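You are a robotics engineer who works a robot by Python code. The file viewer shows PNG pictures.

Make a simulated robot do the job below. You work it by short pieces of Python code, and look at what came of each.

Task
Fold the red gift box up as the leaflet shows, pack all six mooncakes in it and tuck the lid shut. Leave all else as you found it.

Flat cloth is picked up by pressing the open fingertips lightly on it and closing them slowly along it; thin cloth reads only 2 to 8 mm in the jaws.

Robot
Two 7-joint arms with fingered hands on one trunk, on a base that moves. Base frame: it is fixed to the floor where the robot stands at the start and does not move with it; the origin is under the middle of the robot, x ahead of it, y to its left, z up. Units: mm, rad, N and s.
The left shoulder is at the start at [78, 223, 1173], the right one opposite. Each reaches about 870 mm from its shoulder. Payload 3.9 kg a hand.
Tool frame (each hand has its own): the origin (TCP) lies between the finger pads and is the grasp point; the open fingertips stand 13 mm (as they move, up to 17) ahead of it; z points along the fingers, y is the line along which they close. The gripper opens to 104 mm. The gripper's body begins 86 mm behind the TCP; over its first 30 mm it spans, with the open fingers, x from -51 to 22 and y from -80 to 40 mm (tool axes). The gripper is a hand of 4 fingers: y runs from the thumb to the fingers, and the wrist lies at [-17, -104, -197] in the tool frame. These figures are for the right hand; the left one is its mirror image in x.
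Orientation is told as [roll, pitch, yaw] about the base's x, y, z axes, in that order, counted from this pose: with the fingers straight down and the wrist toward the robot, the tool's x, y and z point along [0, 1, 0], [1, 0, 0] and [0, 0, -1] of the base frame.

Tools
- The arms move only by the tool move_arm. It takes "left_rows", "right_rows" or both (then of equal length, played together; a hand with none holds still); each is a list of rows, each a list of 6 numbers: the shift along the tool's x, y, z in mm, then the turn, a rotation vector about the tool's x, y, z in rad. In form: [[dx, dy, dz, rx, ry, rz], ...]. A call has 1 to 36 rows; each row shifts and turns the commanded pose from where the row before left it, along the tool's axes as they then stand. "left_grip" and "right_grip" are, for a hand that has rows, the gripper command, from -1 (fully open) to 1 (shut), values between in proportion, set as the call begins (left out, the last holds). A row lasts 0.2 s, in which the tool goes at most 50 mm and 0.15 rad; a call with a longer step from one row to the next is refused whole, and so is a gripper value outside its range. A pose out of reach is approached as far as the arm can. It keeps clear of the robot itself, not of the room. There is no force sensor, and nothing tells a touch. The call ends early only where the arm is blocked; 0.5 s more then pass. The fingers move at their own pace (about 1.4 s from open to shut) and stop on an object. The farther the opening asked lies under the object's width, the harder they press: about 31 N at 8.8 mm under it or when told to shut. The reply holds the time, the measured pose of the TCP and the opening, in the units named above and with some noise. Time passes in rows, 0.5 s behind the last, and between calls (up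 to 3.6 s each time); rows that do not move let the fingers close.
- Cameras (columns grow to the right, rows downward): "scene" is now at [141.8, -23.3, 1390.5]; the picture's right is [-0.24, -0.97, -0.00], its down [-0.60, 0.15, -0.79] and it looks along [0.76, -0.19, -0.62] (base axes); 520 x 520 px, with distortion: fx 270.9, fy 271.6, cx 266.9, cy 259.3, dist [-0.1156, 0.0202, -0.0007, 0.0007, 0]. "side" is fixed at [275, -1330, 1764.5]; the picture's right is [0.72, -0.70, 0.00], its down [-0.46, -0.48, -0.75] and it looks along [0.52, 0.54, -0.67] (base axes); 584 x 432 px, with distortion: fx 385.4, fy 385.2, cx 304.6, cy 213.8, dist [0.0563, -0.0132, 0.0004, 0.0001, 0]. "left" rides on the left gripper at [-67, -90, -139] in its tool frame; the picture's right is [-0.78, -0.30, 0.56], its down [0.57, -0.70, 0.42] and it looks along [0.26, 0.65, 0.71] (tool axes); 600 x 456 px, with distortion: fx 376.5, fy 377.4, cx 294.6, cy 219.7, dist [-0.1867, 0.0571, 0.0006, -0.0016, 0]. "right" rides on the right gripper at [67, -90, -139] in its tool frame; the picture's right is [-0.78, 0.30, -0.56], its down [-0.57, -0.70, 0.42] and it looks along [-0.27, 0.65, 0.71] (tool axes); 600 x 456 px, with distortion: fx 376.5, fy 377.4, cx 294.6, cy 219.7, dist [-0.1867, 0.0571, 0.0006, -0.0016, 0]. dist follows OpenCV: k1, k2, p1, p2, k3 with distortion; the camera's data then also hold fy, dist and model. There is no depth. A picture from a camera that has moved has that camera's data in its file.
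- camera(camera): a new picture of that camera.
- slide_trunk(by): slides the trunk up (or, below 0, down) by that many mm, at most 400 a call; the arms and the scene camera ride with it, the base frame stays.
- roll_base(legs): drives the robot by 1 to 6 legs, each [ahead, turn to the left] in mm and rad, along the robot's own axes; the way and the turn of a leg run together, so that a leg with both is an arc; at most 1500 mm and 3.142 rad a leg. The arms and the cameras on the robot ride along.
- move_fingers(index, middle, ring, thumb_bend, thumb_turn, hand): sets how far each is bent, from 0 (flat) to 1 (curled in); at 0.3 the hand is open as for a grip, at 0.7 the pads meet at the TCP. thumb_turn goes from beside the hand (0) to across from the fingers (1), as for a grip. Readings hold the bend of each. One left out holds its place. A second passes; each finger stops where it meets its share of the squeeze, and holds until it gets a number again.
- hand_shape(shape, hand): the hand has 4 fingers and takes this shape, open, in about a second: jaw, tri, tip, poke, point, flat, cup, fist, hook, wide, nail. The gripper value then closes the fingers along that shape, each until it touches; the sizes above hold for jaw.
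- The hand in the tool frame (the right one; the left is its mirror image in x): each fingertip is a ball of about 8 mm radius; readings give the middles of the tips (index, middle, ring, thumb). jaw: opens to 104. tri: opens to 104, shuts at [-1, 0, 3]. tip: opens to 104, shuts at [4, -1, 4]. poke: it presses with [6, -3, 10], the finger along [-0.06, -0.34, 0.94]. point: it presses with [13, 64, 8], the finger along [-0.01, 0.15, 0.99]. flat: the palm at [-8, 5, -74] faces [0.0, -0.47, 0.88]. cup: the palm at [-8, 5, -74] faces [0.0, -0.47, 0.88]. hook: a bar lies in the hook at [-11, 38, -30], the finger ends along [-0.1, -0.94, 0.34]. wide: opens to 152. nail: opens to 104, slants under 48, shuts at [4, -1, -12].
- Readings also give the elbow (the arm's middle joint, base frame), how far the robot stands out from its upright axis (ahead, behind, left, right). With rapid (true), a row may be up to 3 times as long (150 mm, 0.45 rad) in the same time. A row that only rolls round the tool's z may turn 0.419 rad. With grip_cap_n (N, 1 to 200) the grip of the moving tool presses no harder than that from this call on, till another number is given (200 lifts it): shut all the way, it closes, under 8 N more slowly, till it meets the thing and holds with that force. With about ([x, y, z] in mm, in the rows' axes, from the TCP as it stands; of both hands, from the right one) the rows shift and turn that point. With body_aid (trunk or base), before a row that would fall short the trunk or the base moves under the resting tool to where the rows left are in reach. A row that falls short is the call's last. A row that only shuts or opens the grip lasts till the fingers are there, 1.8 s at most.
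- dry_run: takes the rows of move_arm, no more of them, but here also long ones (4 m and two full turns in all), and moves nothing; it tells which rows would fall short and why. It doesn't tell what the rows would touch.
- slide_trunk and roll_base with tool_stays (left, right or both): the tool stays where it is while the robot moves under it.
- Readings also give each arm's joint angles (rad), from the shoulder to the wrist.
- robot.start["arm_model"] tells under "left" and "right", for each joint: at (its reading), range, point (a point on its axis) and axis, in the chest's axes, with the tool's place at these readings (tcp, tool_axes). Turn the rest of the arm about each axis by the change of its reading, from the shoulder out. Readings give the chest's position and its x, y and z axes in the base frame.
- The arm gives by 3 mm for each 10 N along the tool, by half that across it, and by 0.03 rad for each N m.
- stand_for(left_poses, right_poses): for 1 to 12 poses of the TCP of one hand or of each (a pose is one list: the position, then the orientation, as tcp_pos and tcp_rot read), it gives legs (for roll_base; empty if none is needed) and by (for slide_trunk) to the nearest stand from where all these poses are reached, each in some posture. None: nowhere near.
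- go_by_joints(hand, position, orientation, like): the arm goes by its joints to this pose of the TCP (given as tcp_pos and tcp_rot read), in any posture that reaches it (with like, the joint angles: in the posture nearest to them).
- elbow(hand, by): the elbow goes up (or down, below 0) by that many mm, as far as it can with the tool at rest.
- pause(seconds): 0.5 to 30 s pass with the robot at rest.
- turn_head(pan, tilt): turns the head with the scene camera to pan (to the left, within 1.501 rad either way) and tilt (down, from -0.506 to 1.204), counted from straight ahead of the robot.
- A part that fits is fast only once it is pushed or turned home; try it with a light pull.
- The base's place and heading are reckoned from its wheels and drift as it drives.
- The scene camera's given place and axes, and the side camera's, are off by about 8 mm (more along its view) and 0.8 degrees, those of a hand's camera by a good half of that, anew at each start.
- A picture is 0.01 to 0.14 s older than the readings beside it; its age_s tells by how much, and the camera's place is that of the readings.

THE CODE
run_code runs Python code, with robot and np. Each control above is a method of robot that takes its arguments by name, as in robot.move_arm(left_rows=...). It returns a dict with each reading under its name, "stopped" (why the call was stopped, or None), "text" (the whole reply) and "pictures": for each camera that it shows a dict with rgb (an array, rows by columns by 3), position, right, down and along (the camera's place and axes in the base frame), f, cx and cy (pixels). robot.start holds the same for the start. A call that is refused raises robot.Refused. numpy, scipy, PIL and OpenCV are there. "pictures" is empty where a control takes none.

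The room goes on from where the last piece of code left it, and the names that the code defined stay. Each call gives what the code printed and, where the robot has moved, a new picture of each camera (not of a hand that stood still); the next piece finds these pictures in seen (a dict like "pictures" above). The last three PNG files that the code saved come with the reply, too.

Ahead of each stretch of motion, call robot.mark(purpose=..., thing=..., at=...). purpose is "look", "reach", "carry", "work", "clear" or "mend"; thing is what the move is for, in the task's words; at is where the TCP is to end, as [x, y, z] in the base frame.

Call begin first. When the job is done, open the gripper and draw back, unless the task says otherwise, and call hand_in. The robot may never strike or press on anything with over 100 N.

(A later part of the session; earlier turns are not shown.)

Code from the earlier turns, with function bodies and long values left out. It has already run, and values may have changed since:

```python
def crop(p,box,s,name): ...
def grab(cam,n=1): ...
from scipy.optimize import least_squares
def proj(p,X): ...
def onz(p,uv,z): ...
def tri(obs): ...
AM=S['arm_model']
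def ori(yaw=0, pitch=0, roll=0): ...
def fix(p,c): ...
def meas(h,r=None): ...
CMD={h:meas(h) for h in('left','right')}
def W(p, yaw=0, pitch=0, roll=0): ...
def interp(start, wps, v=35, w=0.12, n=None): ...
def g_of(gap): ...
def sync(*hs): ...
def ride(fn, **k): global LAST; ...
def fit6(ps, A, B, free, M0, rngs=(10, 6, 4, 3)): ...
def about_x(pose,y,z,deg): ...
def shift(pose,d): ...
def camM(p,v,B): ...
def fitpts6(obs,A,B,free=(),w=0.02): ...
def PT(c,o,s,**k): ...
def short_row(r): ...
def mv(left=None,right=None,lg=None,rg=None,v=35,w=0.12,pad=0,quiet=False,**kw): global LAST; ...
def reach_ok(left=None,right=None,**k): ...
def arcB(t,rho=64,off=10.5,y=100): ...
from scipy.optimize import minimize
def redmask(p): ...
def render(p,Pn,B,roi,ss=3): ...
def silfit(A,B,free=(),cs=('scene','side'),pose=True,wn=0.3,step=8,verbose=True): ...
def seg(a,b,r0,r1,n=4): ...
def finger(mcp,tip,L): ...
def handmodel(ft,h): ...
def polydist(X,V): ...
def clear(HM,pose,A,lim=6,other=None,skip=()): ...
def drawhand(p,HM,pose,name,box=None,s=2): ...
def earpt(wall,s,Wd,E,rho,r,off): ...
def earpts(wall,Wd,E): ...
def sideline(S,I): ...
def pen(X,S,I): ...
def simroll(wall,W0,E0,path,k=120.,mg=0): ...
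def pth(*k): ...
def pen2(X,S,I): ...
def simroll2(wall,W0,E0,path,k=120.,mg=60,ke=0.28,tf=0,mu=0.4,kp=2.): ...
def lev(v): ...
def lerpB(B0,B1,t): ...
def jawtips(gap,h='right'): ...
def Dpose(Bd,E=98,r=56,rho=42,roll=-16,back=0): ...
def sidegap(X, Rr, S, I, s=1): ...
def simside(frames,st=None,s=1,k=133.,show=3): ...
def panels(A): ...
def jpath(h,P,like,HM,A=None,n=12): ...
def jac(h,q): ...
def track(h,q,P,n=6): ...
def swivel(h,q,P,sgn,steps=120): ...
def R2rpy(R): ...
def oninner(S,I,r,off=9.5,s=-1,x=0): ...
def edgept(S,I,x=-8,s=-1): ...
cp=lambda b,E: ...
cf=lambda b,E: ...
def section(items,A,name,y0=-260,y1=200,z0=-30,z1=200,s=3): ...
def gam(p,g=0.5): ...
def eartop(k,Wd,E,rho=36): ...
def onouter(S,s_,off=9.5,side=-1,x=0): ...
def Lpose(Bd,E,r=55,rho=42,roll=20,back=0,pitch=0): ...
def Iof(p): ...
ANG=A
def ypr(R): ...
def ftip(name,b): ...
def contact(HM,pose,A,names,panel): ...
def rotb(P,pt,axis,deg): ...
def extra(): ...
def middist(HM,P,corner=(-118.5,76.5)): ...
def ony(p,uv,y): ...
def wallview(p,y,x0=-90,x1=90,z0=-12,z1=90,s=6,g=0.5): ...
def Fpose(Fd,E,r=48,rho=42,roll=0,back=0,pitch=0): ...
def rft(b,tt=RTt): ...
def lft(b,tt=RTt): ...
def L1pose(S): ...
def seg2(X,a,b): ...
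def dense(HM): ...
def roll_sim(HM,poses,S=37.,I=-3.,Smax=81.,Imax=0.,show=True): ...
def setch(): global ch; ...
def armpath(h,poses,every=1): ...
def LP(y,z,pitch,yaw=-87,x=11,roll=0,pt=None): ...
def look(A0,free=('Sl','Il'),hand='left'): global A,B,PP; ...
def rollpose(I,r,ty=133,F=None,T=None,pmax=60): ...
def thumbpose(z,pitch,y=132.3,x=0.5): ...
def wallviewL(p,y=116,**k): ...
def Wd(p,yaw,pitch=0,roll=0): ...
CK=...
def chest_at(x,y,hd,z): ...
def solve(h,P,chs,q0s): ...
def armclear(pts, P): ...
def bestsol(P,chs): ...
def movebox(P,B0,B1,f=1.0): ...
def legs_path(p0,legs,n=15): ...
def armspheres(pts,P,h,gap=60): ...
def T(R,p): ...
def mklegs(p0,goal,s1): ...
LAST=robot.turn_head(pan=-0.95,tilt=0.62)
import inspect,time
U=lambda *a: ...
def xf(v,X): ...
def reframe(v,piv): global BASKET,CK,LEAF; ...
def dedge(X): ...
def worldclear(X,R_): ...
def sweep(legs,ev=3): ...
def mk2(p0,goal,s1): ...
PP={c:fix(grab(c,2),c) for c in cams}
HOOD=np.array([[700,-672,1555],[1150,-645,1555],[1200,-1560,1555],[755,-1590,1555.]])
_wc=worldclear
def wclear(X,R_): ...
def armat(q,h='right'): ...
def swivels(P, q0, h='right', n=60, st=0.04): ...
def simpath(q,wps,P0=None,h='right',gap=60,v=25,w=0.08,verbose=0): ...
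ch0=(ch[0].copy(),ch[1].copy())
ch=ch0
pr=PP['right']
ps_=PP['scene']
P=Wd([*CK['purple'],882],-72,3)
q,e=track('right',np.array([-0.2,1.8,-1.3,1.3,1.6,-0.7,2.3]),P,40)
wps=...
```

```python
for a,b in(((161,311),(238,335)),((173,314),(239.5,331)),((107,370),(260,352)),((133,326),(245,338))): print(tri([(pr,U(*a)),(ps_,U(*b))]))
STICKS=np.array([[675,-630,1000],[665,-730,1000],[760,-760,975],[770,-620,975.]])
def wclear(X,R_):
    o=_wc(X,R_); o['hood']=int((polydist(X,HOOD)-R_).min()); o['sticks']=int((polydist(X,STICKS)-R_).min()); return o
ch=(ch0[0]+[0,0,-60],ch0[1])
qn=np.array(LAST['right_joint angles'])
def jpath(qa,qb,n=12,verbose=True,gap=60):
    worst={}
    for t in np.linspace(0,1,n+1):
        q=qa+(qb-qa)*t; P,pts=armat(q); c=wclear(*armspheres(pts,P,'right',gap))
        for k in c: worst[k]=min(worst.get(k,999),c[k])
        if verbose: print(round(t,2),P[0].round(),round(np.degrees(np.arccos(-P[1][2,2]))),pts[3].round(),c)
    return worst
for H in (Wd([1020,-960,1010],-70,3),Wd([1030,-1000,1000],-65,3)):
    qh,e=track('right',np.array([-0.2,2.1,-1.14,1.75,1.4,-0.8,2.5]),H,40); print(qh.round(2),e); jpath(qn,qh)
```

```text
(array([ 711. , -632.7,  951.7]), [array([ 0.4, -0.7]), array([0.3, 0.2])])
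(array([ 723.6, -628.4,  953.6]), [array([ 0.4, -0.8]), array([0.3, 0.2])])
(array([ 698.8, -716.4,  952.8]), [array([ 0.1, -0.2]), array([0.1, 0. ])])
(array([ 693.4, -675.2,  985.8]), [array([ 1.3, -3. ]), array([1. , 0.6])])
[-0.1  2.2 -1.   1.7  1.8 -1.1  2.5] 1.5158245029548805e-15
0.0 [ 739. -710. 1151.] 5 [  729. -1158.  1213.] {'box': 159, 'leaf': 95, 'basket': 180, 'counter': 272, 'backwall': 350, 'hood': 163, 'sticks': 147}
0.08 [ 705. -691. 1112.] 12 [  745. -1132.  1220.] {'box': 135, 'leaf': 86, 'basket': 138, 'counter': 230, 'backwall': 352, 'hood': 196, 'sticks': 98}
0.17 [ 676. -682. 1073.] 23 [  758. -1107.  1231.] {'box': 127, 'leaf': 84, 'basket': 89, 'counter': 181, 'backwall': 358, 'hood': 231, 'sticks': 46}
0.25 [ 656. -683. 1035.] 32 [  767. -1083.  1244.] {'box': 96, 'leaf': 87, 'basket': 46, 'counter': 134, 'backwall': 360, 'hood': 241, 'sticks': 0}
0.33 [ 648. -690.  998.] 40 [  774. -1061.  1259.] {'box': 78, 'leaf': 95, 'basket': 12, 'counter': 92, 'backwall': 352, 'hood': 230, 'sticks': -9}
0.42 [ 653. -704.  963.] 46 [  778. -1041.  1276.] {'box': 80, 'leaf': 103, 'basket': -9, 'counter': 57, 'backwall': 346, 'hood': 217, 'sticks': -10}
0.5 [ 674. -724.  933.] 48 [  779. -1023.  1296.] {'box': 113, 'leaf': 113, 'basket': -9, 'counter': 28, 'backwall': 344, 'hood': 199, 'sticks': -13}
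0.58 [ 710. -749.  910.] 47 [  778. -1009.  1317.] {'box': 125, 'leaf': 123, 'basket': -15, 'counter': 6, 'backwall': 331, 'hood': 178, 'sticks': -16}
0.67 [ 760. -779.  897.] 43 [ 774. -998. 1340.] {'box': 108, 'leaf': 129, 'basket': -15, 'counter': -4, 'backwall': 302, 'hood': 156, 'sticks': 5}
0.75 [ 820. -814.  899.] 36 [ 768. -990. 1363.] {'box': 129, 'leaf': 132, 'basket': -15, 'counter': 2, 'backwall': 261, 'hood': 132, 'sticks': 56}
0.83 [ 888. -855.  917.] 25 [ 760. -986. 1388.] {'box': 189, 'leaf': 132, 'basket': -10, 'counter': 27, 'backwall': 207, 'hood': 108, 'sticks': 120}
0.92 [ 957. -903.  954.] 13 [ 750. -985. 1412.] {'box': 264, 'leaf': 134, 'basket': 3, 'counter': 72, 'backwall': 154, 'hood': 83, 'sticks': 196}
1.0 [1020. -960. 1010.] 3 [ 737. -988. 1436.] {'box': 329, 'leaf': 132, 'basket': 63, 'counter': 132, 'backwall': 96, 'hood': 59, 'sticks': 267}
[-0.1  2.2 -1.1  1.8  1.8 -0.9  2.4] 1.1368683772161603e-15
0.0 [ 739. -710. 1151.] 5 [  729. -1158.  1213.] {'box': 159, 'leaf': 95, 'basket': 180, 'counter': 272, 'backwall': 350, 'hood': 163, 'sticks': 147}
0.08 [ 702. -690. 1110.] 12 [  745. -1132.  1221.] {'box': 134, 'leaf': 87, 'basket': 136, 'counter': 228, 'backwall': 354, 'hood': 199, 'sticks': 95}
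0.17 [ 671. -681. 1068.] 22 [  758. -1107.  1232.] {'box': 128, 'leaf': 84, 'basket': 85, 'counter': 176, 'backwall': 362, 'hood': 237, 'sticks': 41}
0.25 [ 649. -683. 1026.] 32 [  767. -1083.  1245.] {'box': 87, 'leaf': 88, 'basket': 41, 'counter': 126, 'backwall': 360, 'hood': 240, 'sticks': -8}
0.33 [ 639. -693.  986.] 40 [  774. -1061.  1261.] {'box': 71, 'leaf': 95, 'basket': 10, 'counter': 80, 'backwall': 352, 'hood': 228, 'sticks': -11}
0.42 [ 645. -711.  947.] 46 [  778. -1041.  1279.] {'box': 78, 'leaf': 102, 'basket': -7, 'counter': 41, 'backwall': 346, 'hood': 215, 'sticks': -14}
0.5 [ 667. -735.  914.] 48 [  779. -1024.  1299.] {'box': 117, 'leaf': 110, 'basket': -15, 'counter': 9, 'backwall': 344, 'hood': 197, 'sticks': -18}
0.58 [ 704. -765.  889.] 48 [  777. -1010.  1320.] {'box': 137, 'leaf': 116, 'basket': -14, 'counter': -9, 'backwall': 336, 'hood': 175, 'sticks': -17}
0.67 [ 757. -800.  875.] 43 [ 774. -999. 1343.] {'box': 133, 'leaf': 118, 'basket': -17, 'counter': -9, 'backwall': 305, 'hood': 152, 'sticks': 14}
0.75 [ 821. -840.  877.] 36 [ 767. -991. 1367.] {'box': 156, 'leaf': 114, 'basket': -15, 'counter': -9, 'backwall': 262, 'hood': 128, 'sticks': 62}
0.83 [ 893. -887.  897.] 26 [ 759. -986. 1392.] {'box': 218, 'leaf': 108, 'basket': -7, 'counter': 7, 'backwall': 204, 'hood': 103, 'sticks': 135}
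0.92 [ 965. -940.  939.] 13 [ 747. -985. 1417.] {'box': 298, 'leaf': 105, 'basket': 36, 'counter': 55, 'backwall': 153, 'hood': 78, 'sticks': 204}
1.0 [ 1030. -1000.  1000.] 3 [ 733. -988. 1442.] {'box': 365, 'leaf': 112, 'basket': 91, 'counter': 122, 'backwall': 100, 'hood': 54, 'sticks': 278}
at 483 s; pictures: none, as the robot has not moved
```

```python
for dz in(0,-60):
  ch=(ch0[0]+[0,0,dz],ch0[1])
  for H in (Wd([1085,-950,1000],-65,3),Wd([1080,-960,985],-70,3),Wd([1080,-900,1010],-70,3),Wd([1075,-930,1000],-80,3),Wd([1085,-900,1020],-60,3),Wd([1077,-1000,960],-70,3)):
    q,w_,mm,e=simpath(qn,[Wd([930,-740,1100],15,3),H]); fam=swivels(H,q,n=70,st=0.06)
    i0=int(np.argmin([np.abs(f-q).max() for f in fam])); up=fam[:i0+1][::-1]
    zs=[armat(f)[1][3][2] for f in up]; j=int(np.argmax(zs)); P,pts=armat(up[j])
    print(dz,H[0],'arr',q.round(2).tolist(),{k:w_[k] for k in('leaf','basket','backwall')},mm,e,'| top',up[j].round(2).tolist(),pts[3].round(),'minj1',round(min(f[0] for f in up),2),'d',round(np.linalg.norm(pts[5]-pts[1])))
ch=ch0
```

```text
0 [1085. -950. 1000.] arr [-0.39, 1.07, 0.42, 1.18, 0.52, -1.72, 2.02] {'leaf': 38, 'basket': 50, 'backwall': 41} 0.1 0.0 | top [1.1, 1.84, -2.25, 1.31, 1.67, -1.05, 2.35] [ 772. -972. 1410.] minj1 -0.67 d 574
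0 [1080. -960.  985.] arr [-0.36, 1.05, 0.41, 1.14, 0.52, -1.74, 2.07] {'leaf': 29, 'basket': 40, 'backwall': 36} 0.1 0.0 | top [1.13, 1.78, -2.35, 1.25, 1.79, -1.03, 2.37] [ 772. -956. 1402.] minj1 -0.59 d 581
0 [1080. -900. 1010.] arr [-0.19, 1.13, 0.27, 1.07, 0.56, -1.81, 2.1] {'leaf': 55, 'basket': 54, 'backwall': 32} 0.1 0.0 | top [1.35, 1.68, -2.5, 1.17, 1.87, -1.13, 2.35] [ 767. -925. 1405.] minj1 -0.32 d 592
0 [1075. -930. 1000.] arr [-0.18, 1.1, 0.32, 1.0, 0.56, -1.86, 2.19] {'leaf': 46, 'basket': 47, 'backwall': 19} 0.1 0.0 | top [1.26, 1.64, -2.51, 1.09, 2.05, -1.16, 2.37] [ 767. -917. 1393.] minj1 -0.32 d 599
0 [1085. -900. 1020.] arr [-0.3, 1.13, 0.34, 1.19, 0.55, -1.74, 1.99] {'leaf': 56, 'basket': 63, 'backwall': 49} 0.1 0.0 | top [1.36, 1.82, -2.41, 1.3, 1.62, -1.1, 2.31] [ 769. -960. 1417.] minj1 -0.52 d 575
0 [ 1077. -1000.   960.] arr [-0.44, 0.98, 0.46, 1.15, 0.48, -1.67, 2.06] {'leaf': 10, 'basket': 39, 'backwall': 42} 0.1 0.0 | top [0.95, 1.78, -2.27, 1.28, 1.81, -0.92, 2.39] [ 774. -963. 1393.] minj1 -0.71 d 578
-60 [1085. -950. 1000.] arr [-0.54, 1.19, 0.49, 1.29, 0.69, -1.8, 2.05] {'leaf': 26, 'basket': 50, 'backwall': 41} 0.1 0.0 | top [-1.1, 1.68, 0.38, 1.33, 1.38, -1.4, 2.29] [  771. -1055.  1336.] minj1 -1.1 d 570
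-60 [1080. -960.  985.] arr [-0.51, 1.17, 0.47, 1.26, 0.69, -1.82, 2.11] {'leaf': 16, 'basket': 40, 'backwall': 36} 0.1 0.0 | top [-1.13, 1.78, 0.26, 1.3, 1.55, -1.33, 2.36] [  771. -1033.  1348.] minj1 -1.13 d 576
-60 [1080. -900. 1010.] arr [-0.34, 1.3, 0.3, 1.19, 0.78, -1.87, 2.16] {'leaf': 42, 'basket': 54, 'backwall': 32} 0.1 0.0 | top [1.51, 1.89, -2.39, 1.27, 1.64, -1.34, 2.34] [ 768. -975. 1366.] minj1 -0.56 d 580
-60 [1075. -930. 1000.] arr [-0.33, 1.25, 0.35, 1.13, 0.78, -1.93, 2.25] {'leaf': 30, 'basket': 47, 'backwall': 19} 0.08 0.0 | top [1.41, 1.86, -2.37, 1.21, 1.77, -1.36, 2.41] [ 769. -970. 1362.] minj1 -0.57 d 587
-60 [1085. -900. 1020.] arr [-0.46, 1.29, 0.4, 1.29, 0.75, -1.8, 2.03] {'leaf': 44, 'basket': 63, 'backwall': 49} 0.1 0.0 | top [-1.12, 1.81, 0.37, 1.31, 1.47, -1.37, 2.25] [  770. -1021.  1354.] minj1 -1.12 d 574
-60 [ 1077. -1000.   960.] arr [-0.59, 1.08, 0.53, 1.29, 0.63, -1.76, 2.08] {'leaf': -2, 'basket': 39, 'backwall': 42} 0.1 0.0 | top [-1.12, 1.64, 0.28, 1.34, 1.42, -1.32, 2.37] [  770. -1068.  1330.] minj1 -1.12 d 569
at 483 s; pictures: none, as the robot has not moved
```

```python
setch()
H1=Wd([1080,-905,1025],-60,3)
robot.mark(purpose='reach',thing='mooncakes',at=[1080.,-905.,1025.])
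wps=[Wd([930,-740,1110],15,3),Wd([1020,-830,1065],-30,3)]
print(simpath(qn,wps+[H1]))
assert reach_ok(right=wps+[H1],v=45,w=0.14)
mv(right=wps,rg=g_of(72),v=45,w=0.14,quiet=True)
def armnow(h='right'):
    setch(); q=np.array(LAST[h+'_joint angles']); P,pts=armat(q,h)
    print(h,meas(h)[0].round(1),q.round(2).tolist(),'elbow',LAST[h+'_elbow'],'gap',LAST[h+'_finger_gap'],wclear(*armspheres(pts,P,h,LAST[h+'_finger_gap']))); return q
print(simpath(qn,wps)[0].round(2).tolist()); q=armnow(); print(simpath(q,[H1]))
```

```text
(array([-0.4,  1.1,  0.4,  1.2,  0.6, -1.8,  2. ]), {'box': 173, 'leaf': 59, 'basket': 66, 'counter': 147, 'backwall': 54, 'hood': 109, 'sticks': 167}, np.float64(0.1), np.float64(0.0))
[-0.56, 1.12, 0.46, 1.69, 0.54, -1.69, 1.81]
right [1017.4 -835.1 1065.8] [-0.53, 1.06, 0.48, 1.71, 0.48, -1.72, 1.77] elbow [742.8, -1101.1, 1234.1] gap 71.0 {'box': 254, 'leaf': 77, 'basket': 96, 'counter': 187, 'backwall': 101, 'hood': 226, 'sticks': 229}
(array([-0.3,  1.1,  0.4,  1.2,  0.5, -1.8,  2. ]), {'box': 264, 'leaf': 53, 'basket': 66, 'counter': 147, 'backwall': 54, 'hood': 227, 'sticks': 244}, np.float64(0.24), np.float64(0.0))
at 486 s; pictures: scene, right, side
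```

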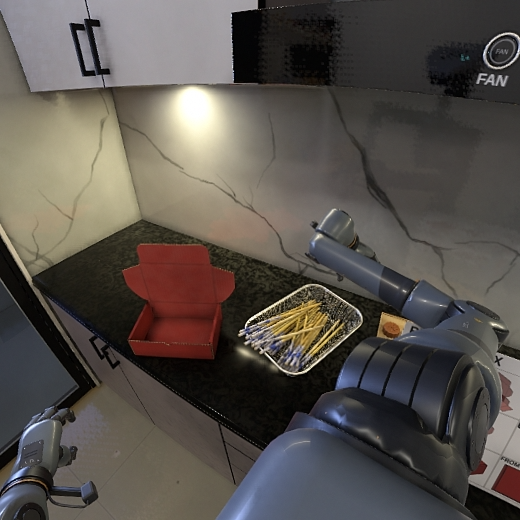

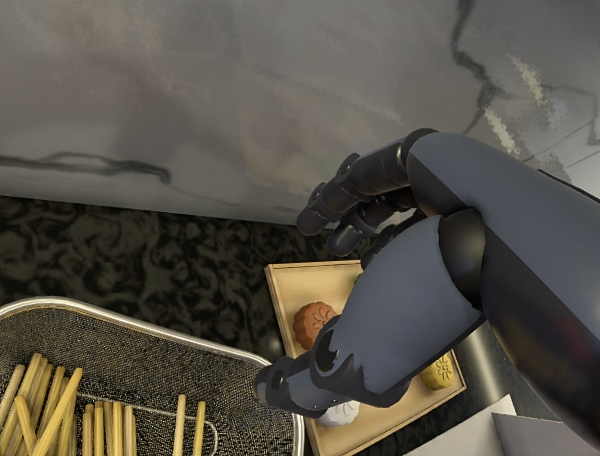

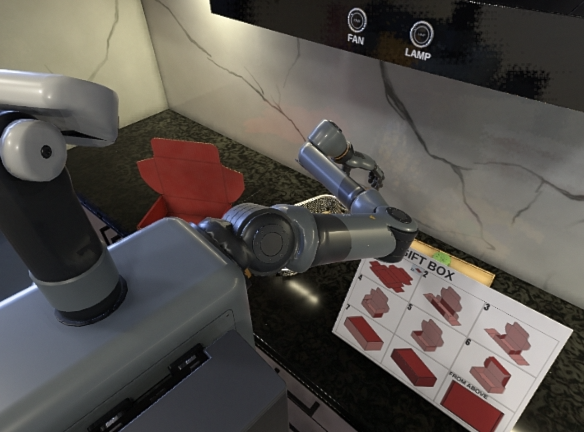

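```python
V1=fix(grab('right',3),'right')
w_=onz(V1,np.array([[10,196],[150,210],[290,225.]]),862); print(w_,dedge(w_))
mv(right=[H1],v=45,w=0.14,quiet=True); q=armnow()
V2=fix(grab('right',3),'right')
crop(V1,(240,240,540,456),4,'a.png'); crop(V2,(0,0,600,456),2,'b.png')
```

```text
[[ 1167.6  -691.4   862. ]
 [ 1176.6  -820.8   862. ]
 [ 1187.3 -1000.3   862. ]] [-644.3 -643.9 -641.8]
right [1072.5 -910.2 1023.9] [-0.35, 1.08, 0.41, 1.26, 0.5, -1.79, 1.99] elbow [745.4, -1059.5, 1224.4] gap 71.1 {'box': 319, 'leaf': 50, 'basket': 60, 'counter': 145, 'backwall': 59, 'hood': 230, 'sticks': 272}
at 488 s; pictures: scene, right, side, a.png, b.png
```

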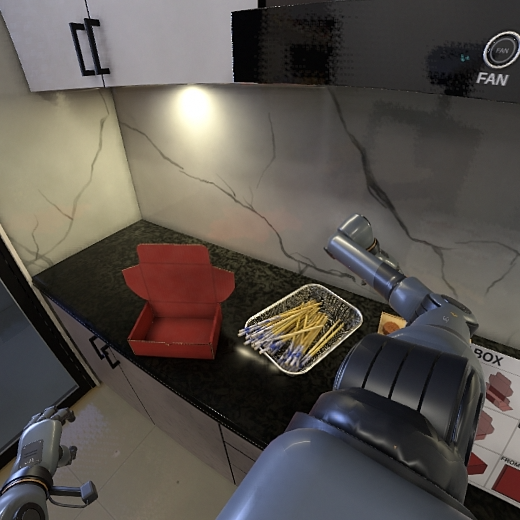

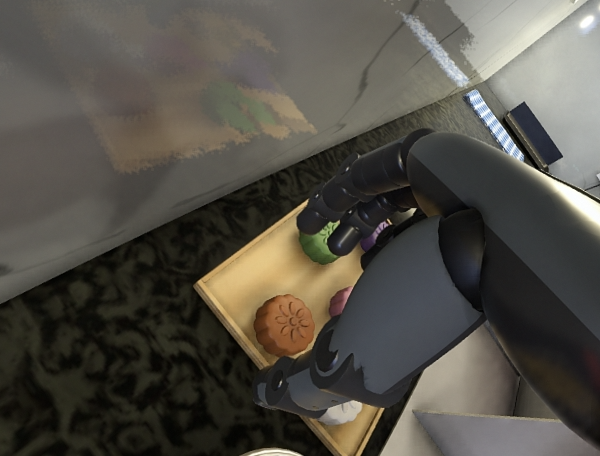

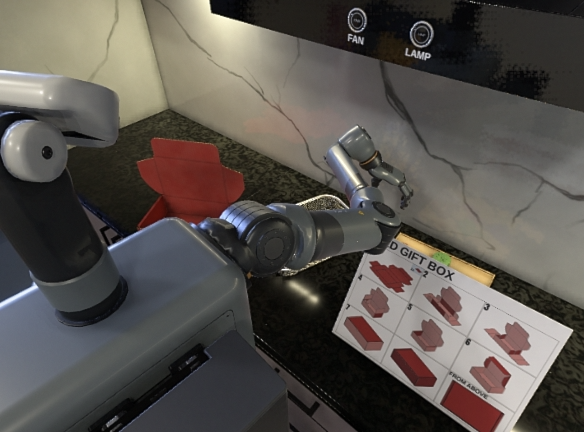

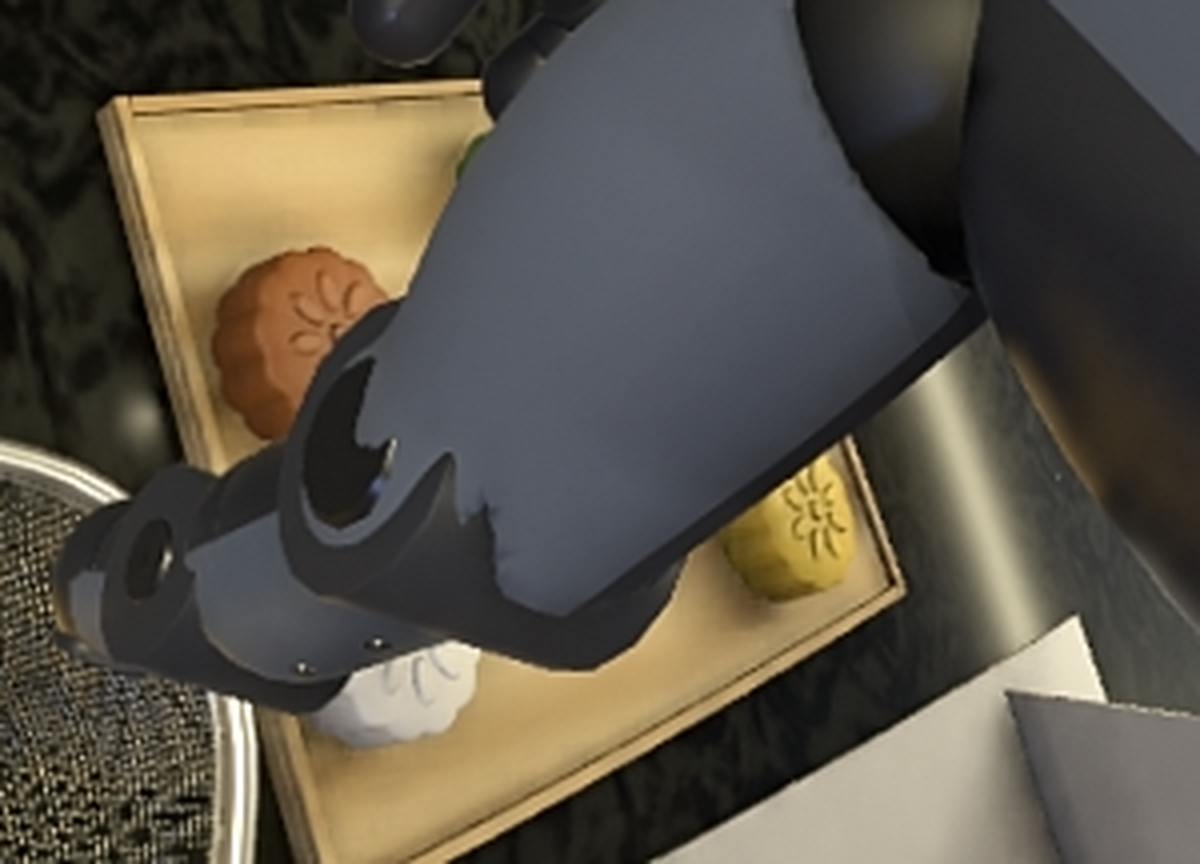

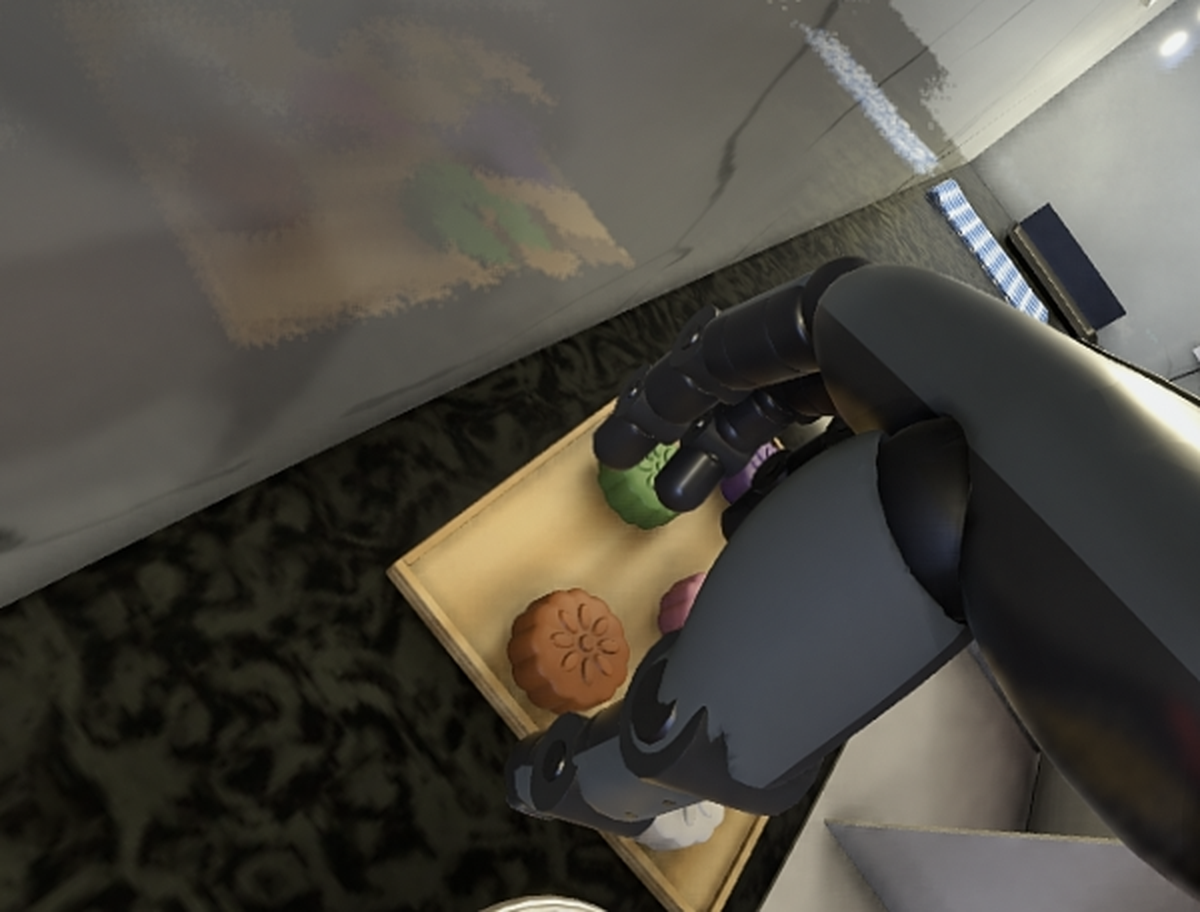

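```python
PP['scene']=fix(grab('scene',3),'scene')
print('strut tip',tri([(V1,U(492,412.5)),(V2,U(413.5,410.5))]))
print('plate',onz(V1,np.array([[509,393.5],[403,455.]]),865),onz(V2,np.array([[381,455],[421,373.]]),865))
print('tray corner',tri([(V1,U(269,264)),(V2,U(199.5,279.5))]))
print('orange top',tri([(V1,U(323.3,322.7)),(V2,U(292.7,321))]))
crop(V2,(180,190,400,456),4,'a.png'); crop(V1,(250,250,480,456),5,'b.png')
print(np.mean([robot.camera(camera='side').get('right_tcp_pos',[0,0,0]) for i in range(2)],0),CMD['right'][0])
```

```text
strut tip (array([ 962.4, -956. , 1039. ]), [array([-55.9, -21.3]), array([68.8,  6. ])])
plate [[  913.4 -1420.6   865. ]
 [  891.5 -1105.9   865. ]] [[  883.6 -1019.7   865. ]
 [  895.5 -1140.2   865. ]]
tray corner (array([1123.7, -952.4,  874.2]), [array([1.3, 0.2]), array([-1.6,  0.5])])
orange top (array([1050.5, -995.5,  896. ]), [array([ 1., -0.]), array([-1.1,  0.5])])
[0. 0. 0.] [1080. -905. 1025.]
at 488 s; pictures: a.png, b.png
```

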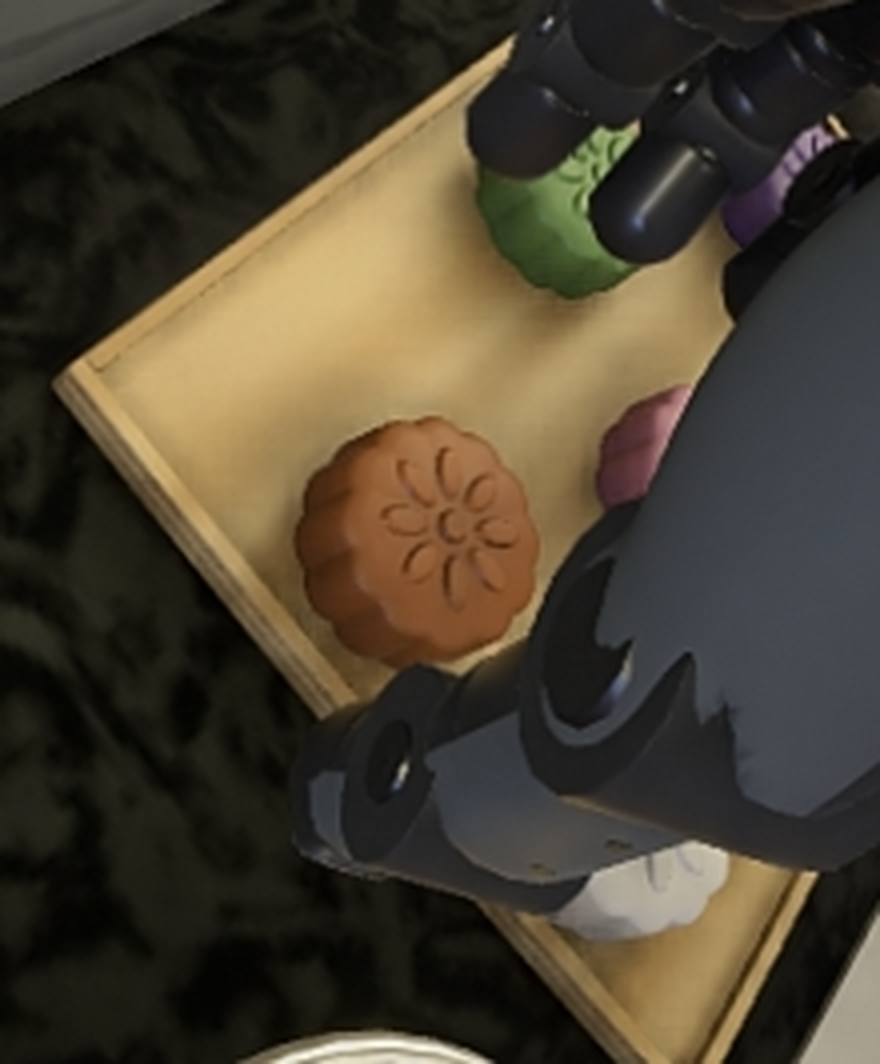

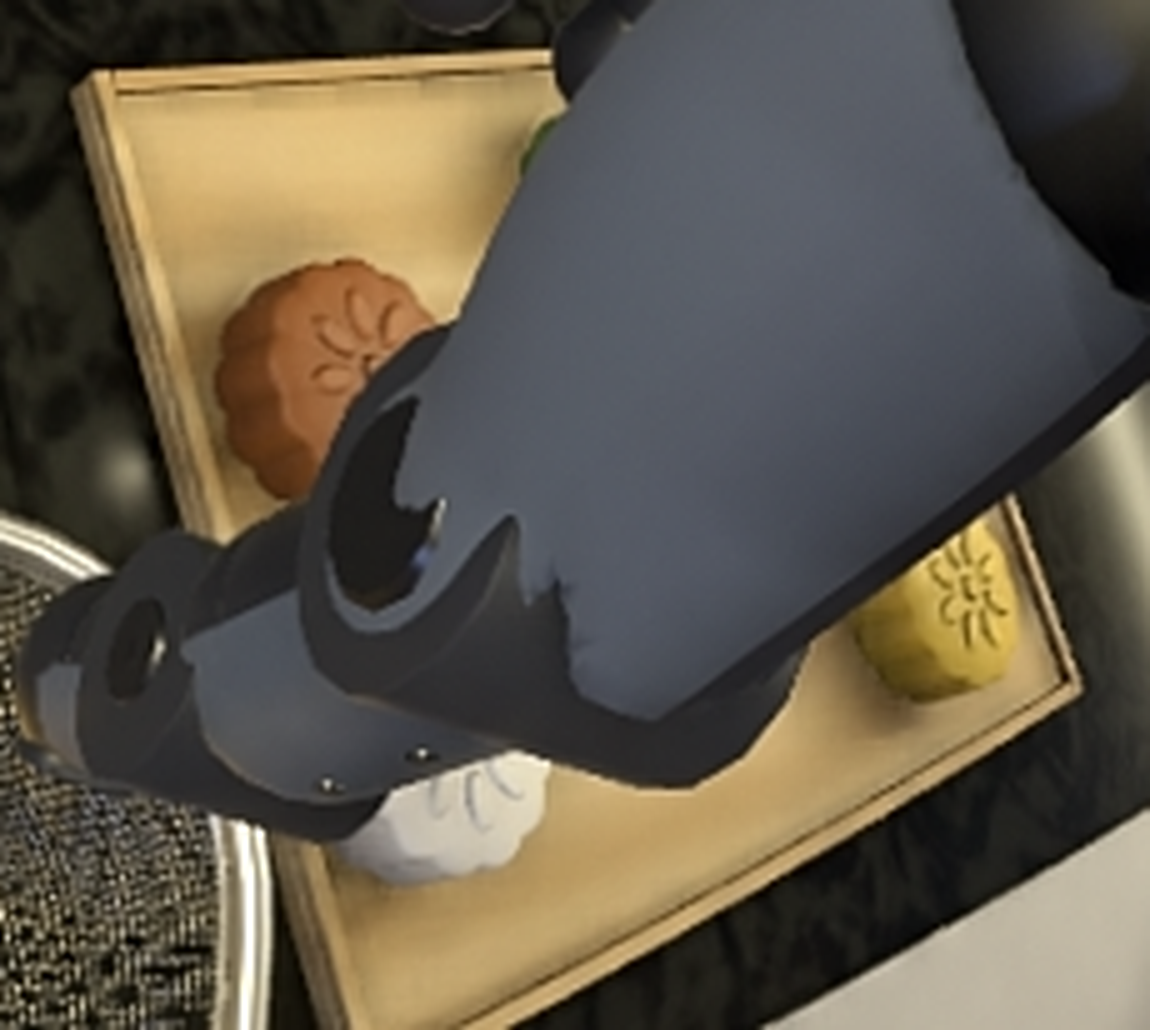

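```python
from scipy.spatial import ConvexHull
TH_=np.linspace(0,2*np.pi,40,endpoint=False)
def ring(c,r,z): return np.c_[c[0]+r*np.cos(TH_),c[1]+r*np.sin(TH_),np.full(40,z)]
def hulld(p,X,uv):
    e=ConvexHull(proj(p,X)).equations; return (uv@e[:,:2].T+e[:,2]).max(1)
c2=lambda pts:np.array(pts,float)/4+[180,190]-0.5
c1=lambda pts:np.array(pts,float)/5+[250,250]-0.5
o2=c2([(297,545),(322,470),(395,422),(440,418),(490,443),(520,480),(541,550),(505,630),(400,668),(320,625),(360,655)])
o1=c1([(216,385),(232,315),(290,266),(345,258),(400,285),(228,445),(275,497)])
def f(v):
    X=np.r_[ring(v,v[2],v[3]),ring(v,v[2],v[4]-5),ring(v,v[2]-4,v[4]-1.5)]; t=U(v[0],v[1],v[4])
    return np.r_[hulld(V2,X,o2),hulld(V1,X,o1),(proj(V2,t)[0]-c2([(453,526)])[0])*2,(proj(V1,t)[0]-c1([(368,366)])[0])*2]
s=least_squares(f,[1050,-995,25,868,896]); print(s.x,s.fun.round(1))
print('scene',tri([(V2,c2([(453,526)])[0]),(PP['scene'],U(391.3,326.5))]))
for nm,p,uv in(('green',V2,c2([(603,160)])),('purple',V2,c2([(822,158)])),('yellow',V1,c1([(968,587)])),('white',V1,c1([(447,762)]))): print(nm,onz(p,uv,s.x[4]))
print('tray',onz(V2,c2([(80,357),(835,118),(692,1075)]),877),onz(V1,c1([(92,70),(1083,683)]),877))
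```

```text
[1050.3 -996.7   27.   873.5  895.3] [-0.9 -1.5 -0.7  0.4  1.2  1.4  1.5 -0.9 -0.7  0.7 -0.6  0.2 -0.2  0.9 -0.4 -0.7  1.2  0.5 -1.1  0.4  3.5  0.7]
scene (array([1048.9, -997.2,  892.7]), [array([-1.1,  2. ]), array([ 0.6, -0.2])])
green [[ 1100.8 -1108.8   895.3]]
purple [[ 1064.6 -1200.5   895.3]]
yellow [[  982.6 -1191.8   895.3]]
white [[ 968.3 -994.9  895.3]]
tray [[ 1123.6  -952.7   877. ]
 [ 1071.1 -1250.6   877. ]
 [  915.6  -981.6   877. ]] [[ 1123.   -947.4   877. ]
 [  948.6 -1266.1   877. ]]
at 488 s; pictures: none, as the robot has not moved
```

```python
ride(robot.elbow,hand='right',by=175); q=armnow(); extra()
V3=fix(grab('right',3),'right')
HM=handmodel(jawtips(62),'right'); nm_,C_,Rr_=HM
PB=panels(ANG); WALLS=[PB[k] for k in('F','B','L','T','Il','Ir','Dl','Dr')]
def boxclear(x,y,yaw,pitch,z=20,prev=()):
    X=U(x,y,z)+C_@ori(yaw,pitch,0).T; d=min((polydist(X,V)-Rr_).min() for V in WALLS)-1.5
    for c in prev: d=min(d,(np.hypot(np.maximum(np.hypot(X[:,0]-c[0],X[:,1]-c[1])-27,0),np.maximum(X[:,2]-27,0))-Rr_).min())
    return d
for x in(-40,-30,-15,0,15,30,40):
    row=[]
    for y in(-75,-60,-45,0,45,60,75):
        b=max((boxclear(x,y,yw,pt),yw,pt) for yw in range(-30,131,10) for pt in(-8,0,8,15)); row.append('%3d(%3d,%2d)'%b)
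    print(x,' '.join(row))
```

```text
None [267.6, -1066.0, 1.542] [264.7, -1065.2, 1344.6]
right [1074.6 -908.5 1022.4] [-0.68, 1.79, -0.16, 1.35, 1.46, -1.29, 2.34] elbow [776.7, -1017.0, 1395.5] gap 71.1 {'box': 319, 'leaf': 157, 'basket': 60, 'counter': 145, 'backwall': 60, 'hood': 100, 'sticks': 292}
['clock: 489.2']
-40   1( 50,-8)   9( 70,-8)  16( 80,-8)  16( 80,-8)  14( 90,15)   3( 70,15)  -4( 40, 0)
-30   6( 40,-8)  12( 60,-8)  23( 80,-8)  26( 80,-8)  17( 80,15)   7( 40,-8)   3(-30,-8)
-15  14( 20,-8)  20( 40, 0)  26( 60, 0)  39( 80, 0)  22( 60, 8)  18(-30,-8)  14(-20,-8)
0  11( 20, 0)  18( 20,15)  23( 80,-8)  28(-30, 8)  28(-30, 8)  23(-20, 8)  17(  0,15)
15   3( 20,15)   8( 80,-8)  12(-20,15)  14(-30,15)  14(-30,15)  13(-30, 8)   8(-10,15)
30  -6( 80,-8)  -2(-20,15)   0(-30,15)   0(-30,15)   0(-30,15)   0(-30,15)  -1(-30, 8)
40  -9( 20,15)  -9( 20,15)  -9( 20,15)  -9( 20,15)  -9( 20,15)  -9( 20,15)  -9( 20,15)
at 489 s; pictures: scene, side
```

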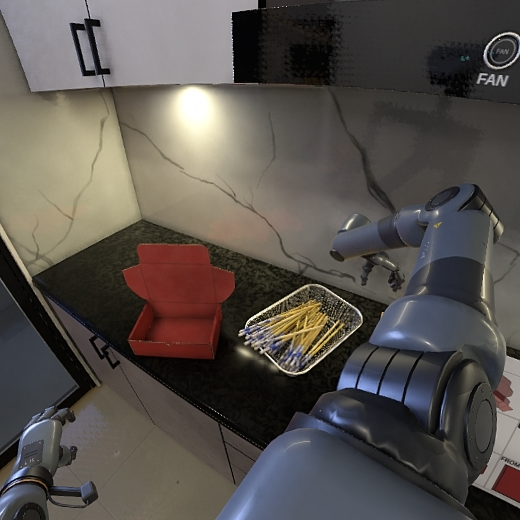

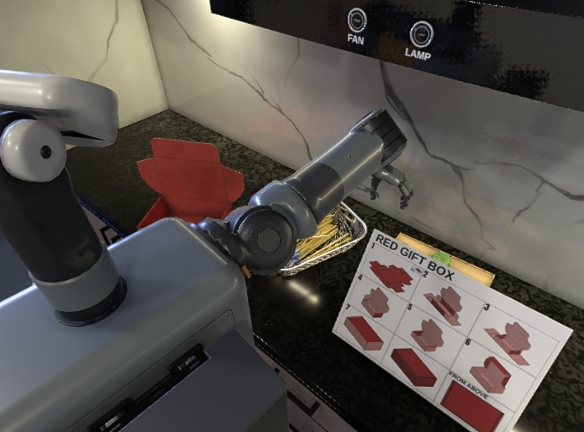

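```python
HM=handmodel(jawtips(59),'right'); nm_,C_,Rr_=HM
BXS=np.array([[[-81,-124,0],[-77,124,73]],[[77,-124,0],[82,124,74]],[[79,-177,74],[85,177,297]],[[-80,116,0],[80,124,74]],[[-80,-124,0],[80,-116,74]]],float)
def hclear(x,y,yaw,pitch,roll,prev,z=20):
    X=U(x,y,z)+C_@ori(yaw,pitch,roll).T
    D=np.linalg.norm(np.maximum(np.maximum(BXS[:,None,0]-X,X-BXS[:,None,1]),0),axis=2)-Rr_
    dw=D.min(); dc=99
    for c in prev: dc=min(dc,(np.hypot(np.maximum(np.hypot(X[:,0]-c[0],X[:,1]-c[1])-26.5,0),np.maximum(X[:,2]-27,0))-Rr_).min())
    return dw,dc
print(ori(90,0,10).round(2))
for x in(-30,15,25,35):
    print(x,' '.join('%3d(%3d,%2d,%3d)'%max((hclear(x,y,yw,pt,rl,[])[0],yw,pt,rl) for yw in range(-30,131,10) for pt in(-8,0,10) for rl in(-12,0,12)) for y in(-75,-60,-30,0,30,60,75)))
def score(v,detail=False):
    v=v.reshape(6,5); t=[]; 
    for i in range(6):
        dw,dc=hclear(*v[i],v[:i,:2]); t+=[dw-3,dc*1.0+2]
        for j in range(i): t.append((np.hypot(*(v[i,:2]-v[j,:2]))-53)*1.0+2)
    t=np.array(t)
    if detail: return t
    return np.log(np.exp(-t/1.5).sum())*1.5+0.003*np.abs(v[:,3:]).sum()
bnd=[(-31,45),(-74,74),(-25,125),(-8,12),(-12,12)]*6
rng=np.random.default_rng(0); res=[]; t0=time.time()
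lay=[[(25,70),(25,5),(25,-60),(-28,60),(-28,-5),(-28,-70)],[(25,70),(-28,55),(25,5),(-28,-10),(25,-55),(-28,-72)],[(25,-60),(-28,-72),(25,5),(-28,-10),(25,70),(-28,55)],[(25,-65),(25,0),(25,65),(-28,-70),(-28,0),(-28,70)],[(25,70),(25,-60),(25,5),(-28,70),(-28,-70),(-28,0)]]
while time.time()-t0<70:
    L_=lay[len(res)%len(lay)]; v0=[]
    for i,(x,y) in enumerate(L_):
        c=[(min(hclear(x,y,yw,pt,rl,L_[:i]))+rng.normal()*2,yw,pt,rl) for yw in range(-20,121,20) for pt in(-8,10) for rl in(-12,0,12)]; b=max(c); v0+=[x,y,*b[1:]]
    s=minimize(score,np.array(v0,float),method='L-BFGS-B',bounds=bnd,options=dict(maxiter=35,eps=0.05)); res.append((s.fun,s.x))
res.sort(key=lambda r:r[0]); print(len(res))
for f_,v in res[:3]:
    v=v.reshape(6,5); print(round(f_,1))
    for i in range(6): print('  ',v[i].round().tolist(),np.round(hclear(*v[i],v[:i,:2]),1))
```

```text
[[-1.   0.  -0.2]
 [ 0.   1.   0. ]
 [ 0.2  0.  -1. ]]
-30   8( 40,-8,  0)  14( 60,-8,  0)  25( 80,-8,  0)  25( 80,-8,  0)  25( 70,10, 12)  11( 50,10, 12)   5(-30,-8,  0)
15   4( 20,10,-12)  10(100,-8,-12)  22(100,-8,-12)  22(100,-8,-12)  21( 90,10,-12)  16(-30,10, 12)  12(-30, 0, 12)
25  -3(110,-8,-12)  10(100,-8,-12)  12(100,-8,-12)  12(100,-8,-12)  12(100,-8,-12)   6(-30,10, 12)   6(-30,10, 12)
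35  -4(100,-8,-12)   2(100,-8,-12)   2(100,-8,-12)   2(100,-8,-12)   2(100,-8,-12)  -2( 90,10,-12)  -3(-30,10, 12)
54
2.1
   [22.0, -63.0, 100.0, -8.0, -12.0] [ 7.2 99. ]
   [-31.0, -70.0, 119.0, -6.0, -1.0] [ 4.2 18.1]
   [23.0, 4.0, -19.0, 12.0, 12.0] [4.8 1.2]
   [-28.0, -14.0, 122.0, -8.0, -2.0] [ 4.6 -0.6]
   [22.0, 74.0, -19.0, 12.0, 12.0] [6.1 1.5]
   [-28.0, 52.0, 122.0, 9.0, -12.0] [ 4.3 -0.8]
2.1
   [22.0, -63.0, 100.0, -8.0, -12.0] [ 7.2 99. ]
   [-31.0, -70.0, 119.0, -6.0, -1.0] [ 4.2 18.1]
   [23.0, 4.0, -19.0, 12.0, 12.0] [4.8 1.2]
   [-28.0, -14.0, 122.0, -8.0, -2.0] [ 4.6 -0.6]
   [22.0, 74.0, -19.0, 12.0, 12.0] [6.1 1.5]
   [-28.0, 52.0, 122.0, 9.0, -12.0] [ 4.3 -0.8]
2.4
   [22.0, -63.0, 80.0, -8.0, -12.0] [ 7.1 99. ]
   [-31.0, -71.0, 120.0, -6.0, -1.0] [ 3.7 18.1]
   [22.0, 3.0, -17.0, 12.0, 12.0] [5.1 1.6]
   [-29.0, -13.0, 121.0, -7.0, -1.0] [ 4.5 -1.1]
   [20.0, 73.0, -17.0, 12.0, -7.0] [4.4 1.7]
   [-29.0, 53.0, 122.0, 10.0, -11.0] [ 3.7 -0.9]
at 489 s; pictures: none, as the robot has not moved
```

```python
bnd=[(-31,45),(-74,74),(-25,135),(-9,9),(-25,5)]*6
def score(v):
    v=v.reshape(6,5); t=[]
    for i in range(6):
        dw,dc=hclear(*v[i],v[:i,:2]); t+=[dw-2,dc+1]
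        for j in range(i): t.append(np.hypot(*(v[i,:2]-v[j,:2]))-53+1)
    return np.log(np.exp(-np.array(t)/1.5).sum())*1.5+0.003*np.abs(v[:,3]).sum()
lay=[[(35,60),(35,0),(35,-60),(-28,60),(-28,-5),(-28,-70)],[(35,60),(-28,55),(35,0),(-28,-10),(35,-60),(-28,-72)],[(35,-60),(-28,-72),(35,0),(-28,-10),(35,60),(-28,55)],[(35,-65),(35,0),(35,60),(-28,-70),(-28,0),(-28,65)],[(35,60),(35,-60),(35,0),(-28,70),(-28,-70),(-28,0)],[(-28,70),(-28,-70),(35,60),(35,-60),(35,0),(-28,0)],[(-28,70),(-28,-70),(-28,0),(35,60),(35,-60),(35,0)],[(-28,-70),(35,-60),(-28,0),(35,0),(-28,65),(35,60)],[(-28,65),(35,50),(-28,0),(35,-10),(-28,-70),(35,-65)]]
res=[]; t0=time.time()
while time.time()-t0<80:
    L_=lay[len(res)%len(lay)]; v0=[]
    for i,(x,y) in enumerate(L_):
        c=[(min(hclear(x,y,yw,pt,rl,L_[:i]))+rng.normal()*3,yw,pt,rl) for yw in range(0,131,20) for pt in(-8,8) for rl in(-22,-10)]; b=max(c); v0+=[x,y,*b[1:]]
    s=minimize(score,np.array(v0,float),method='L-BFGS-B',bounds=bnd,options=dict(maxiter=45,eps=0.05)); res.append((s.fun,s.x,len(res)%len(lay)))
res.sort(key=lambda r:r[0]); print(len(res)); seen_=set()
for f_,v,k in res:
    if k in seen_ or len(seen_)>3: continue
    seen_.add(k); v=v.reshape(6,5); print(round(f_,1),k)
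    for i in range(6): print('  ',v[i].round().tolist(),np.round(hclear(*v[i],v[:i,:2]),1))
```

```text
75
-0.5 7
   [-31.0, -74.0, 41.0, -9.0, -5.0] [ 7.9 99. ]
   [25.0, -65.0, 100.0, -9.0, -19.0] [ 5.7 20.2]
   [-31.0, -17.0, 42.0, -9.0, -4.0] [8.6 8. ]
   [24.0, -1.0, 125.0, -9.0, -23.0] [10.5  2.6]
   [-22.0, 58.0, 22.0, -8.0, -8.0] [11.   8.7]
   [45.0, 50.0, 114.0, -3.0, -25.0] [4.8 2.4]
7.1 3
   [29.0, -62.0, 96.0, -0.0, -21.0] [ 4.7 99. ]
   [43.0, -7.0, 118.0, -6.0, -25.0] [5.  1.5]
   [31.0, 47.0, 87.0, -4.0, -10.0] [ 2.8 -8. ]
   [-30.0, -62.0, 93.0, -0.0, -16.0] [ 5.3 11.4]
   [-27.0, -2.0, 123.0, -1.0, -7.0] [4.4 1. ]
   [-23.0, 51.0, 131.0, -0.0, -13.0] [2.4 1.7]
7.8 5
   [-24.0, 74.0, -0.0, -0.0, -10.0] [ 5.6 99. ]
   [-24.0, -73.0, 41.0, -0.0, -7.0] [ 7.9 77.1]
   [27.0, 47.0, 84.0, -0.0, -22.0] [4.3 5.7]
   [35.0, -62.0, 99.0, -0.0, -22.0] [ 4.4 23.5]
   [37.0, -7.0, 113.0, -0.0, -25.0] [11.8 -8.8]
   [-18.0, -11.0, 120.0, -0.0, -15.0] [7.  1.9]
7.8 2
   [24.0, -65.0, 92.0, -0.0, -19.0] [ 3.5 99. ]
   [-31.0, -61.0, 82.0, -0.0, -11.0] [8.  5.6]
   [43.0, -6.0, 112.0, -0.0, -25.0] [8.3 0.8]
   [-22.0, -5.0, 124.0, -0.0, -12.0] [6.  2.1]
   [41.0, 49.0, 110.0, -0.0, -25.0] [ 6.6 -8.8]
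   [-17.0, 51.0, 131.0, 0.0, -16.0] [4.2 2.7]
at 489 s; pictures: none, as the robot has not moved
```

```python
lo=np.array([-36,-76,-10,-9,-25]*6,float); hi=np.array([45,76,128,9,5]*6,float)
def score(v):
    v=v.reshape(6,5); t=[]
    for i in range(6):
        dw,dc=hclear(*v[i],v[:i,:2]); t+=[dw-2,dc+1]
        for j in range(i): t.append(np.hypot(*(v[i,:2]-v[j,:2]))-53+1)
    return np.log(np.exp(-np.array(t)/1.2).sum())*1.2
v=res[0][1].copy(); fb=score(v); t0=time.time(); sc=np.array([2,2,6,2,3]*6,float)
while time.time()-t0<40:
    m=rng.random(30)<0.15; u=np.clip(v+rng.normal(size=30)*sc*m*rng.choice([0.3,1,3]),lo,hi); fu=score(u)
    if fu<fb+0.003*rng.random(): v,fb=u,fu
SL=v.reshape(6,5); print(round(fb,2))
for i in range(6): print('  ',SL[i].round().tolist(),np.round(hclear(*SL[i],SL[:i,:2]),1),[round(np.hypot(*(SL[i,:2]-SL[j,:2]))-53) for j in range(i)])
crop(V3,(180,190,400,456),4,'a.png')
```

```text
-2.19
   [-33.0, -76.0, 41.0, -9.0, -2.0] [ 6.9 99. ] []
   [23.0, -66.0, 113.0, -9.0, -15.0] [ 6.7 13.6] [4]
   [-36.0, -16.0, 51.0, -9.0, 1.0] [8.7 5.9] [7, 24]
   [20.0, -1.0, 128.0, -9.0, -23.0] [10.3  3.4] [38, 11, 5]
   [-27.0, 55.0, 44.0, -7.0, 2.0] [13. 13.] [78, 77, 19, 20]
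   [45.0, 49.0, 113.0, -2.0, -25.0] [6.3 4.1] [94, 64, 51, 3, 19]
at 489 s; pictures: a.png
```

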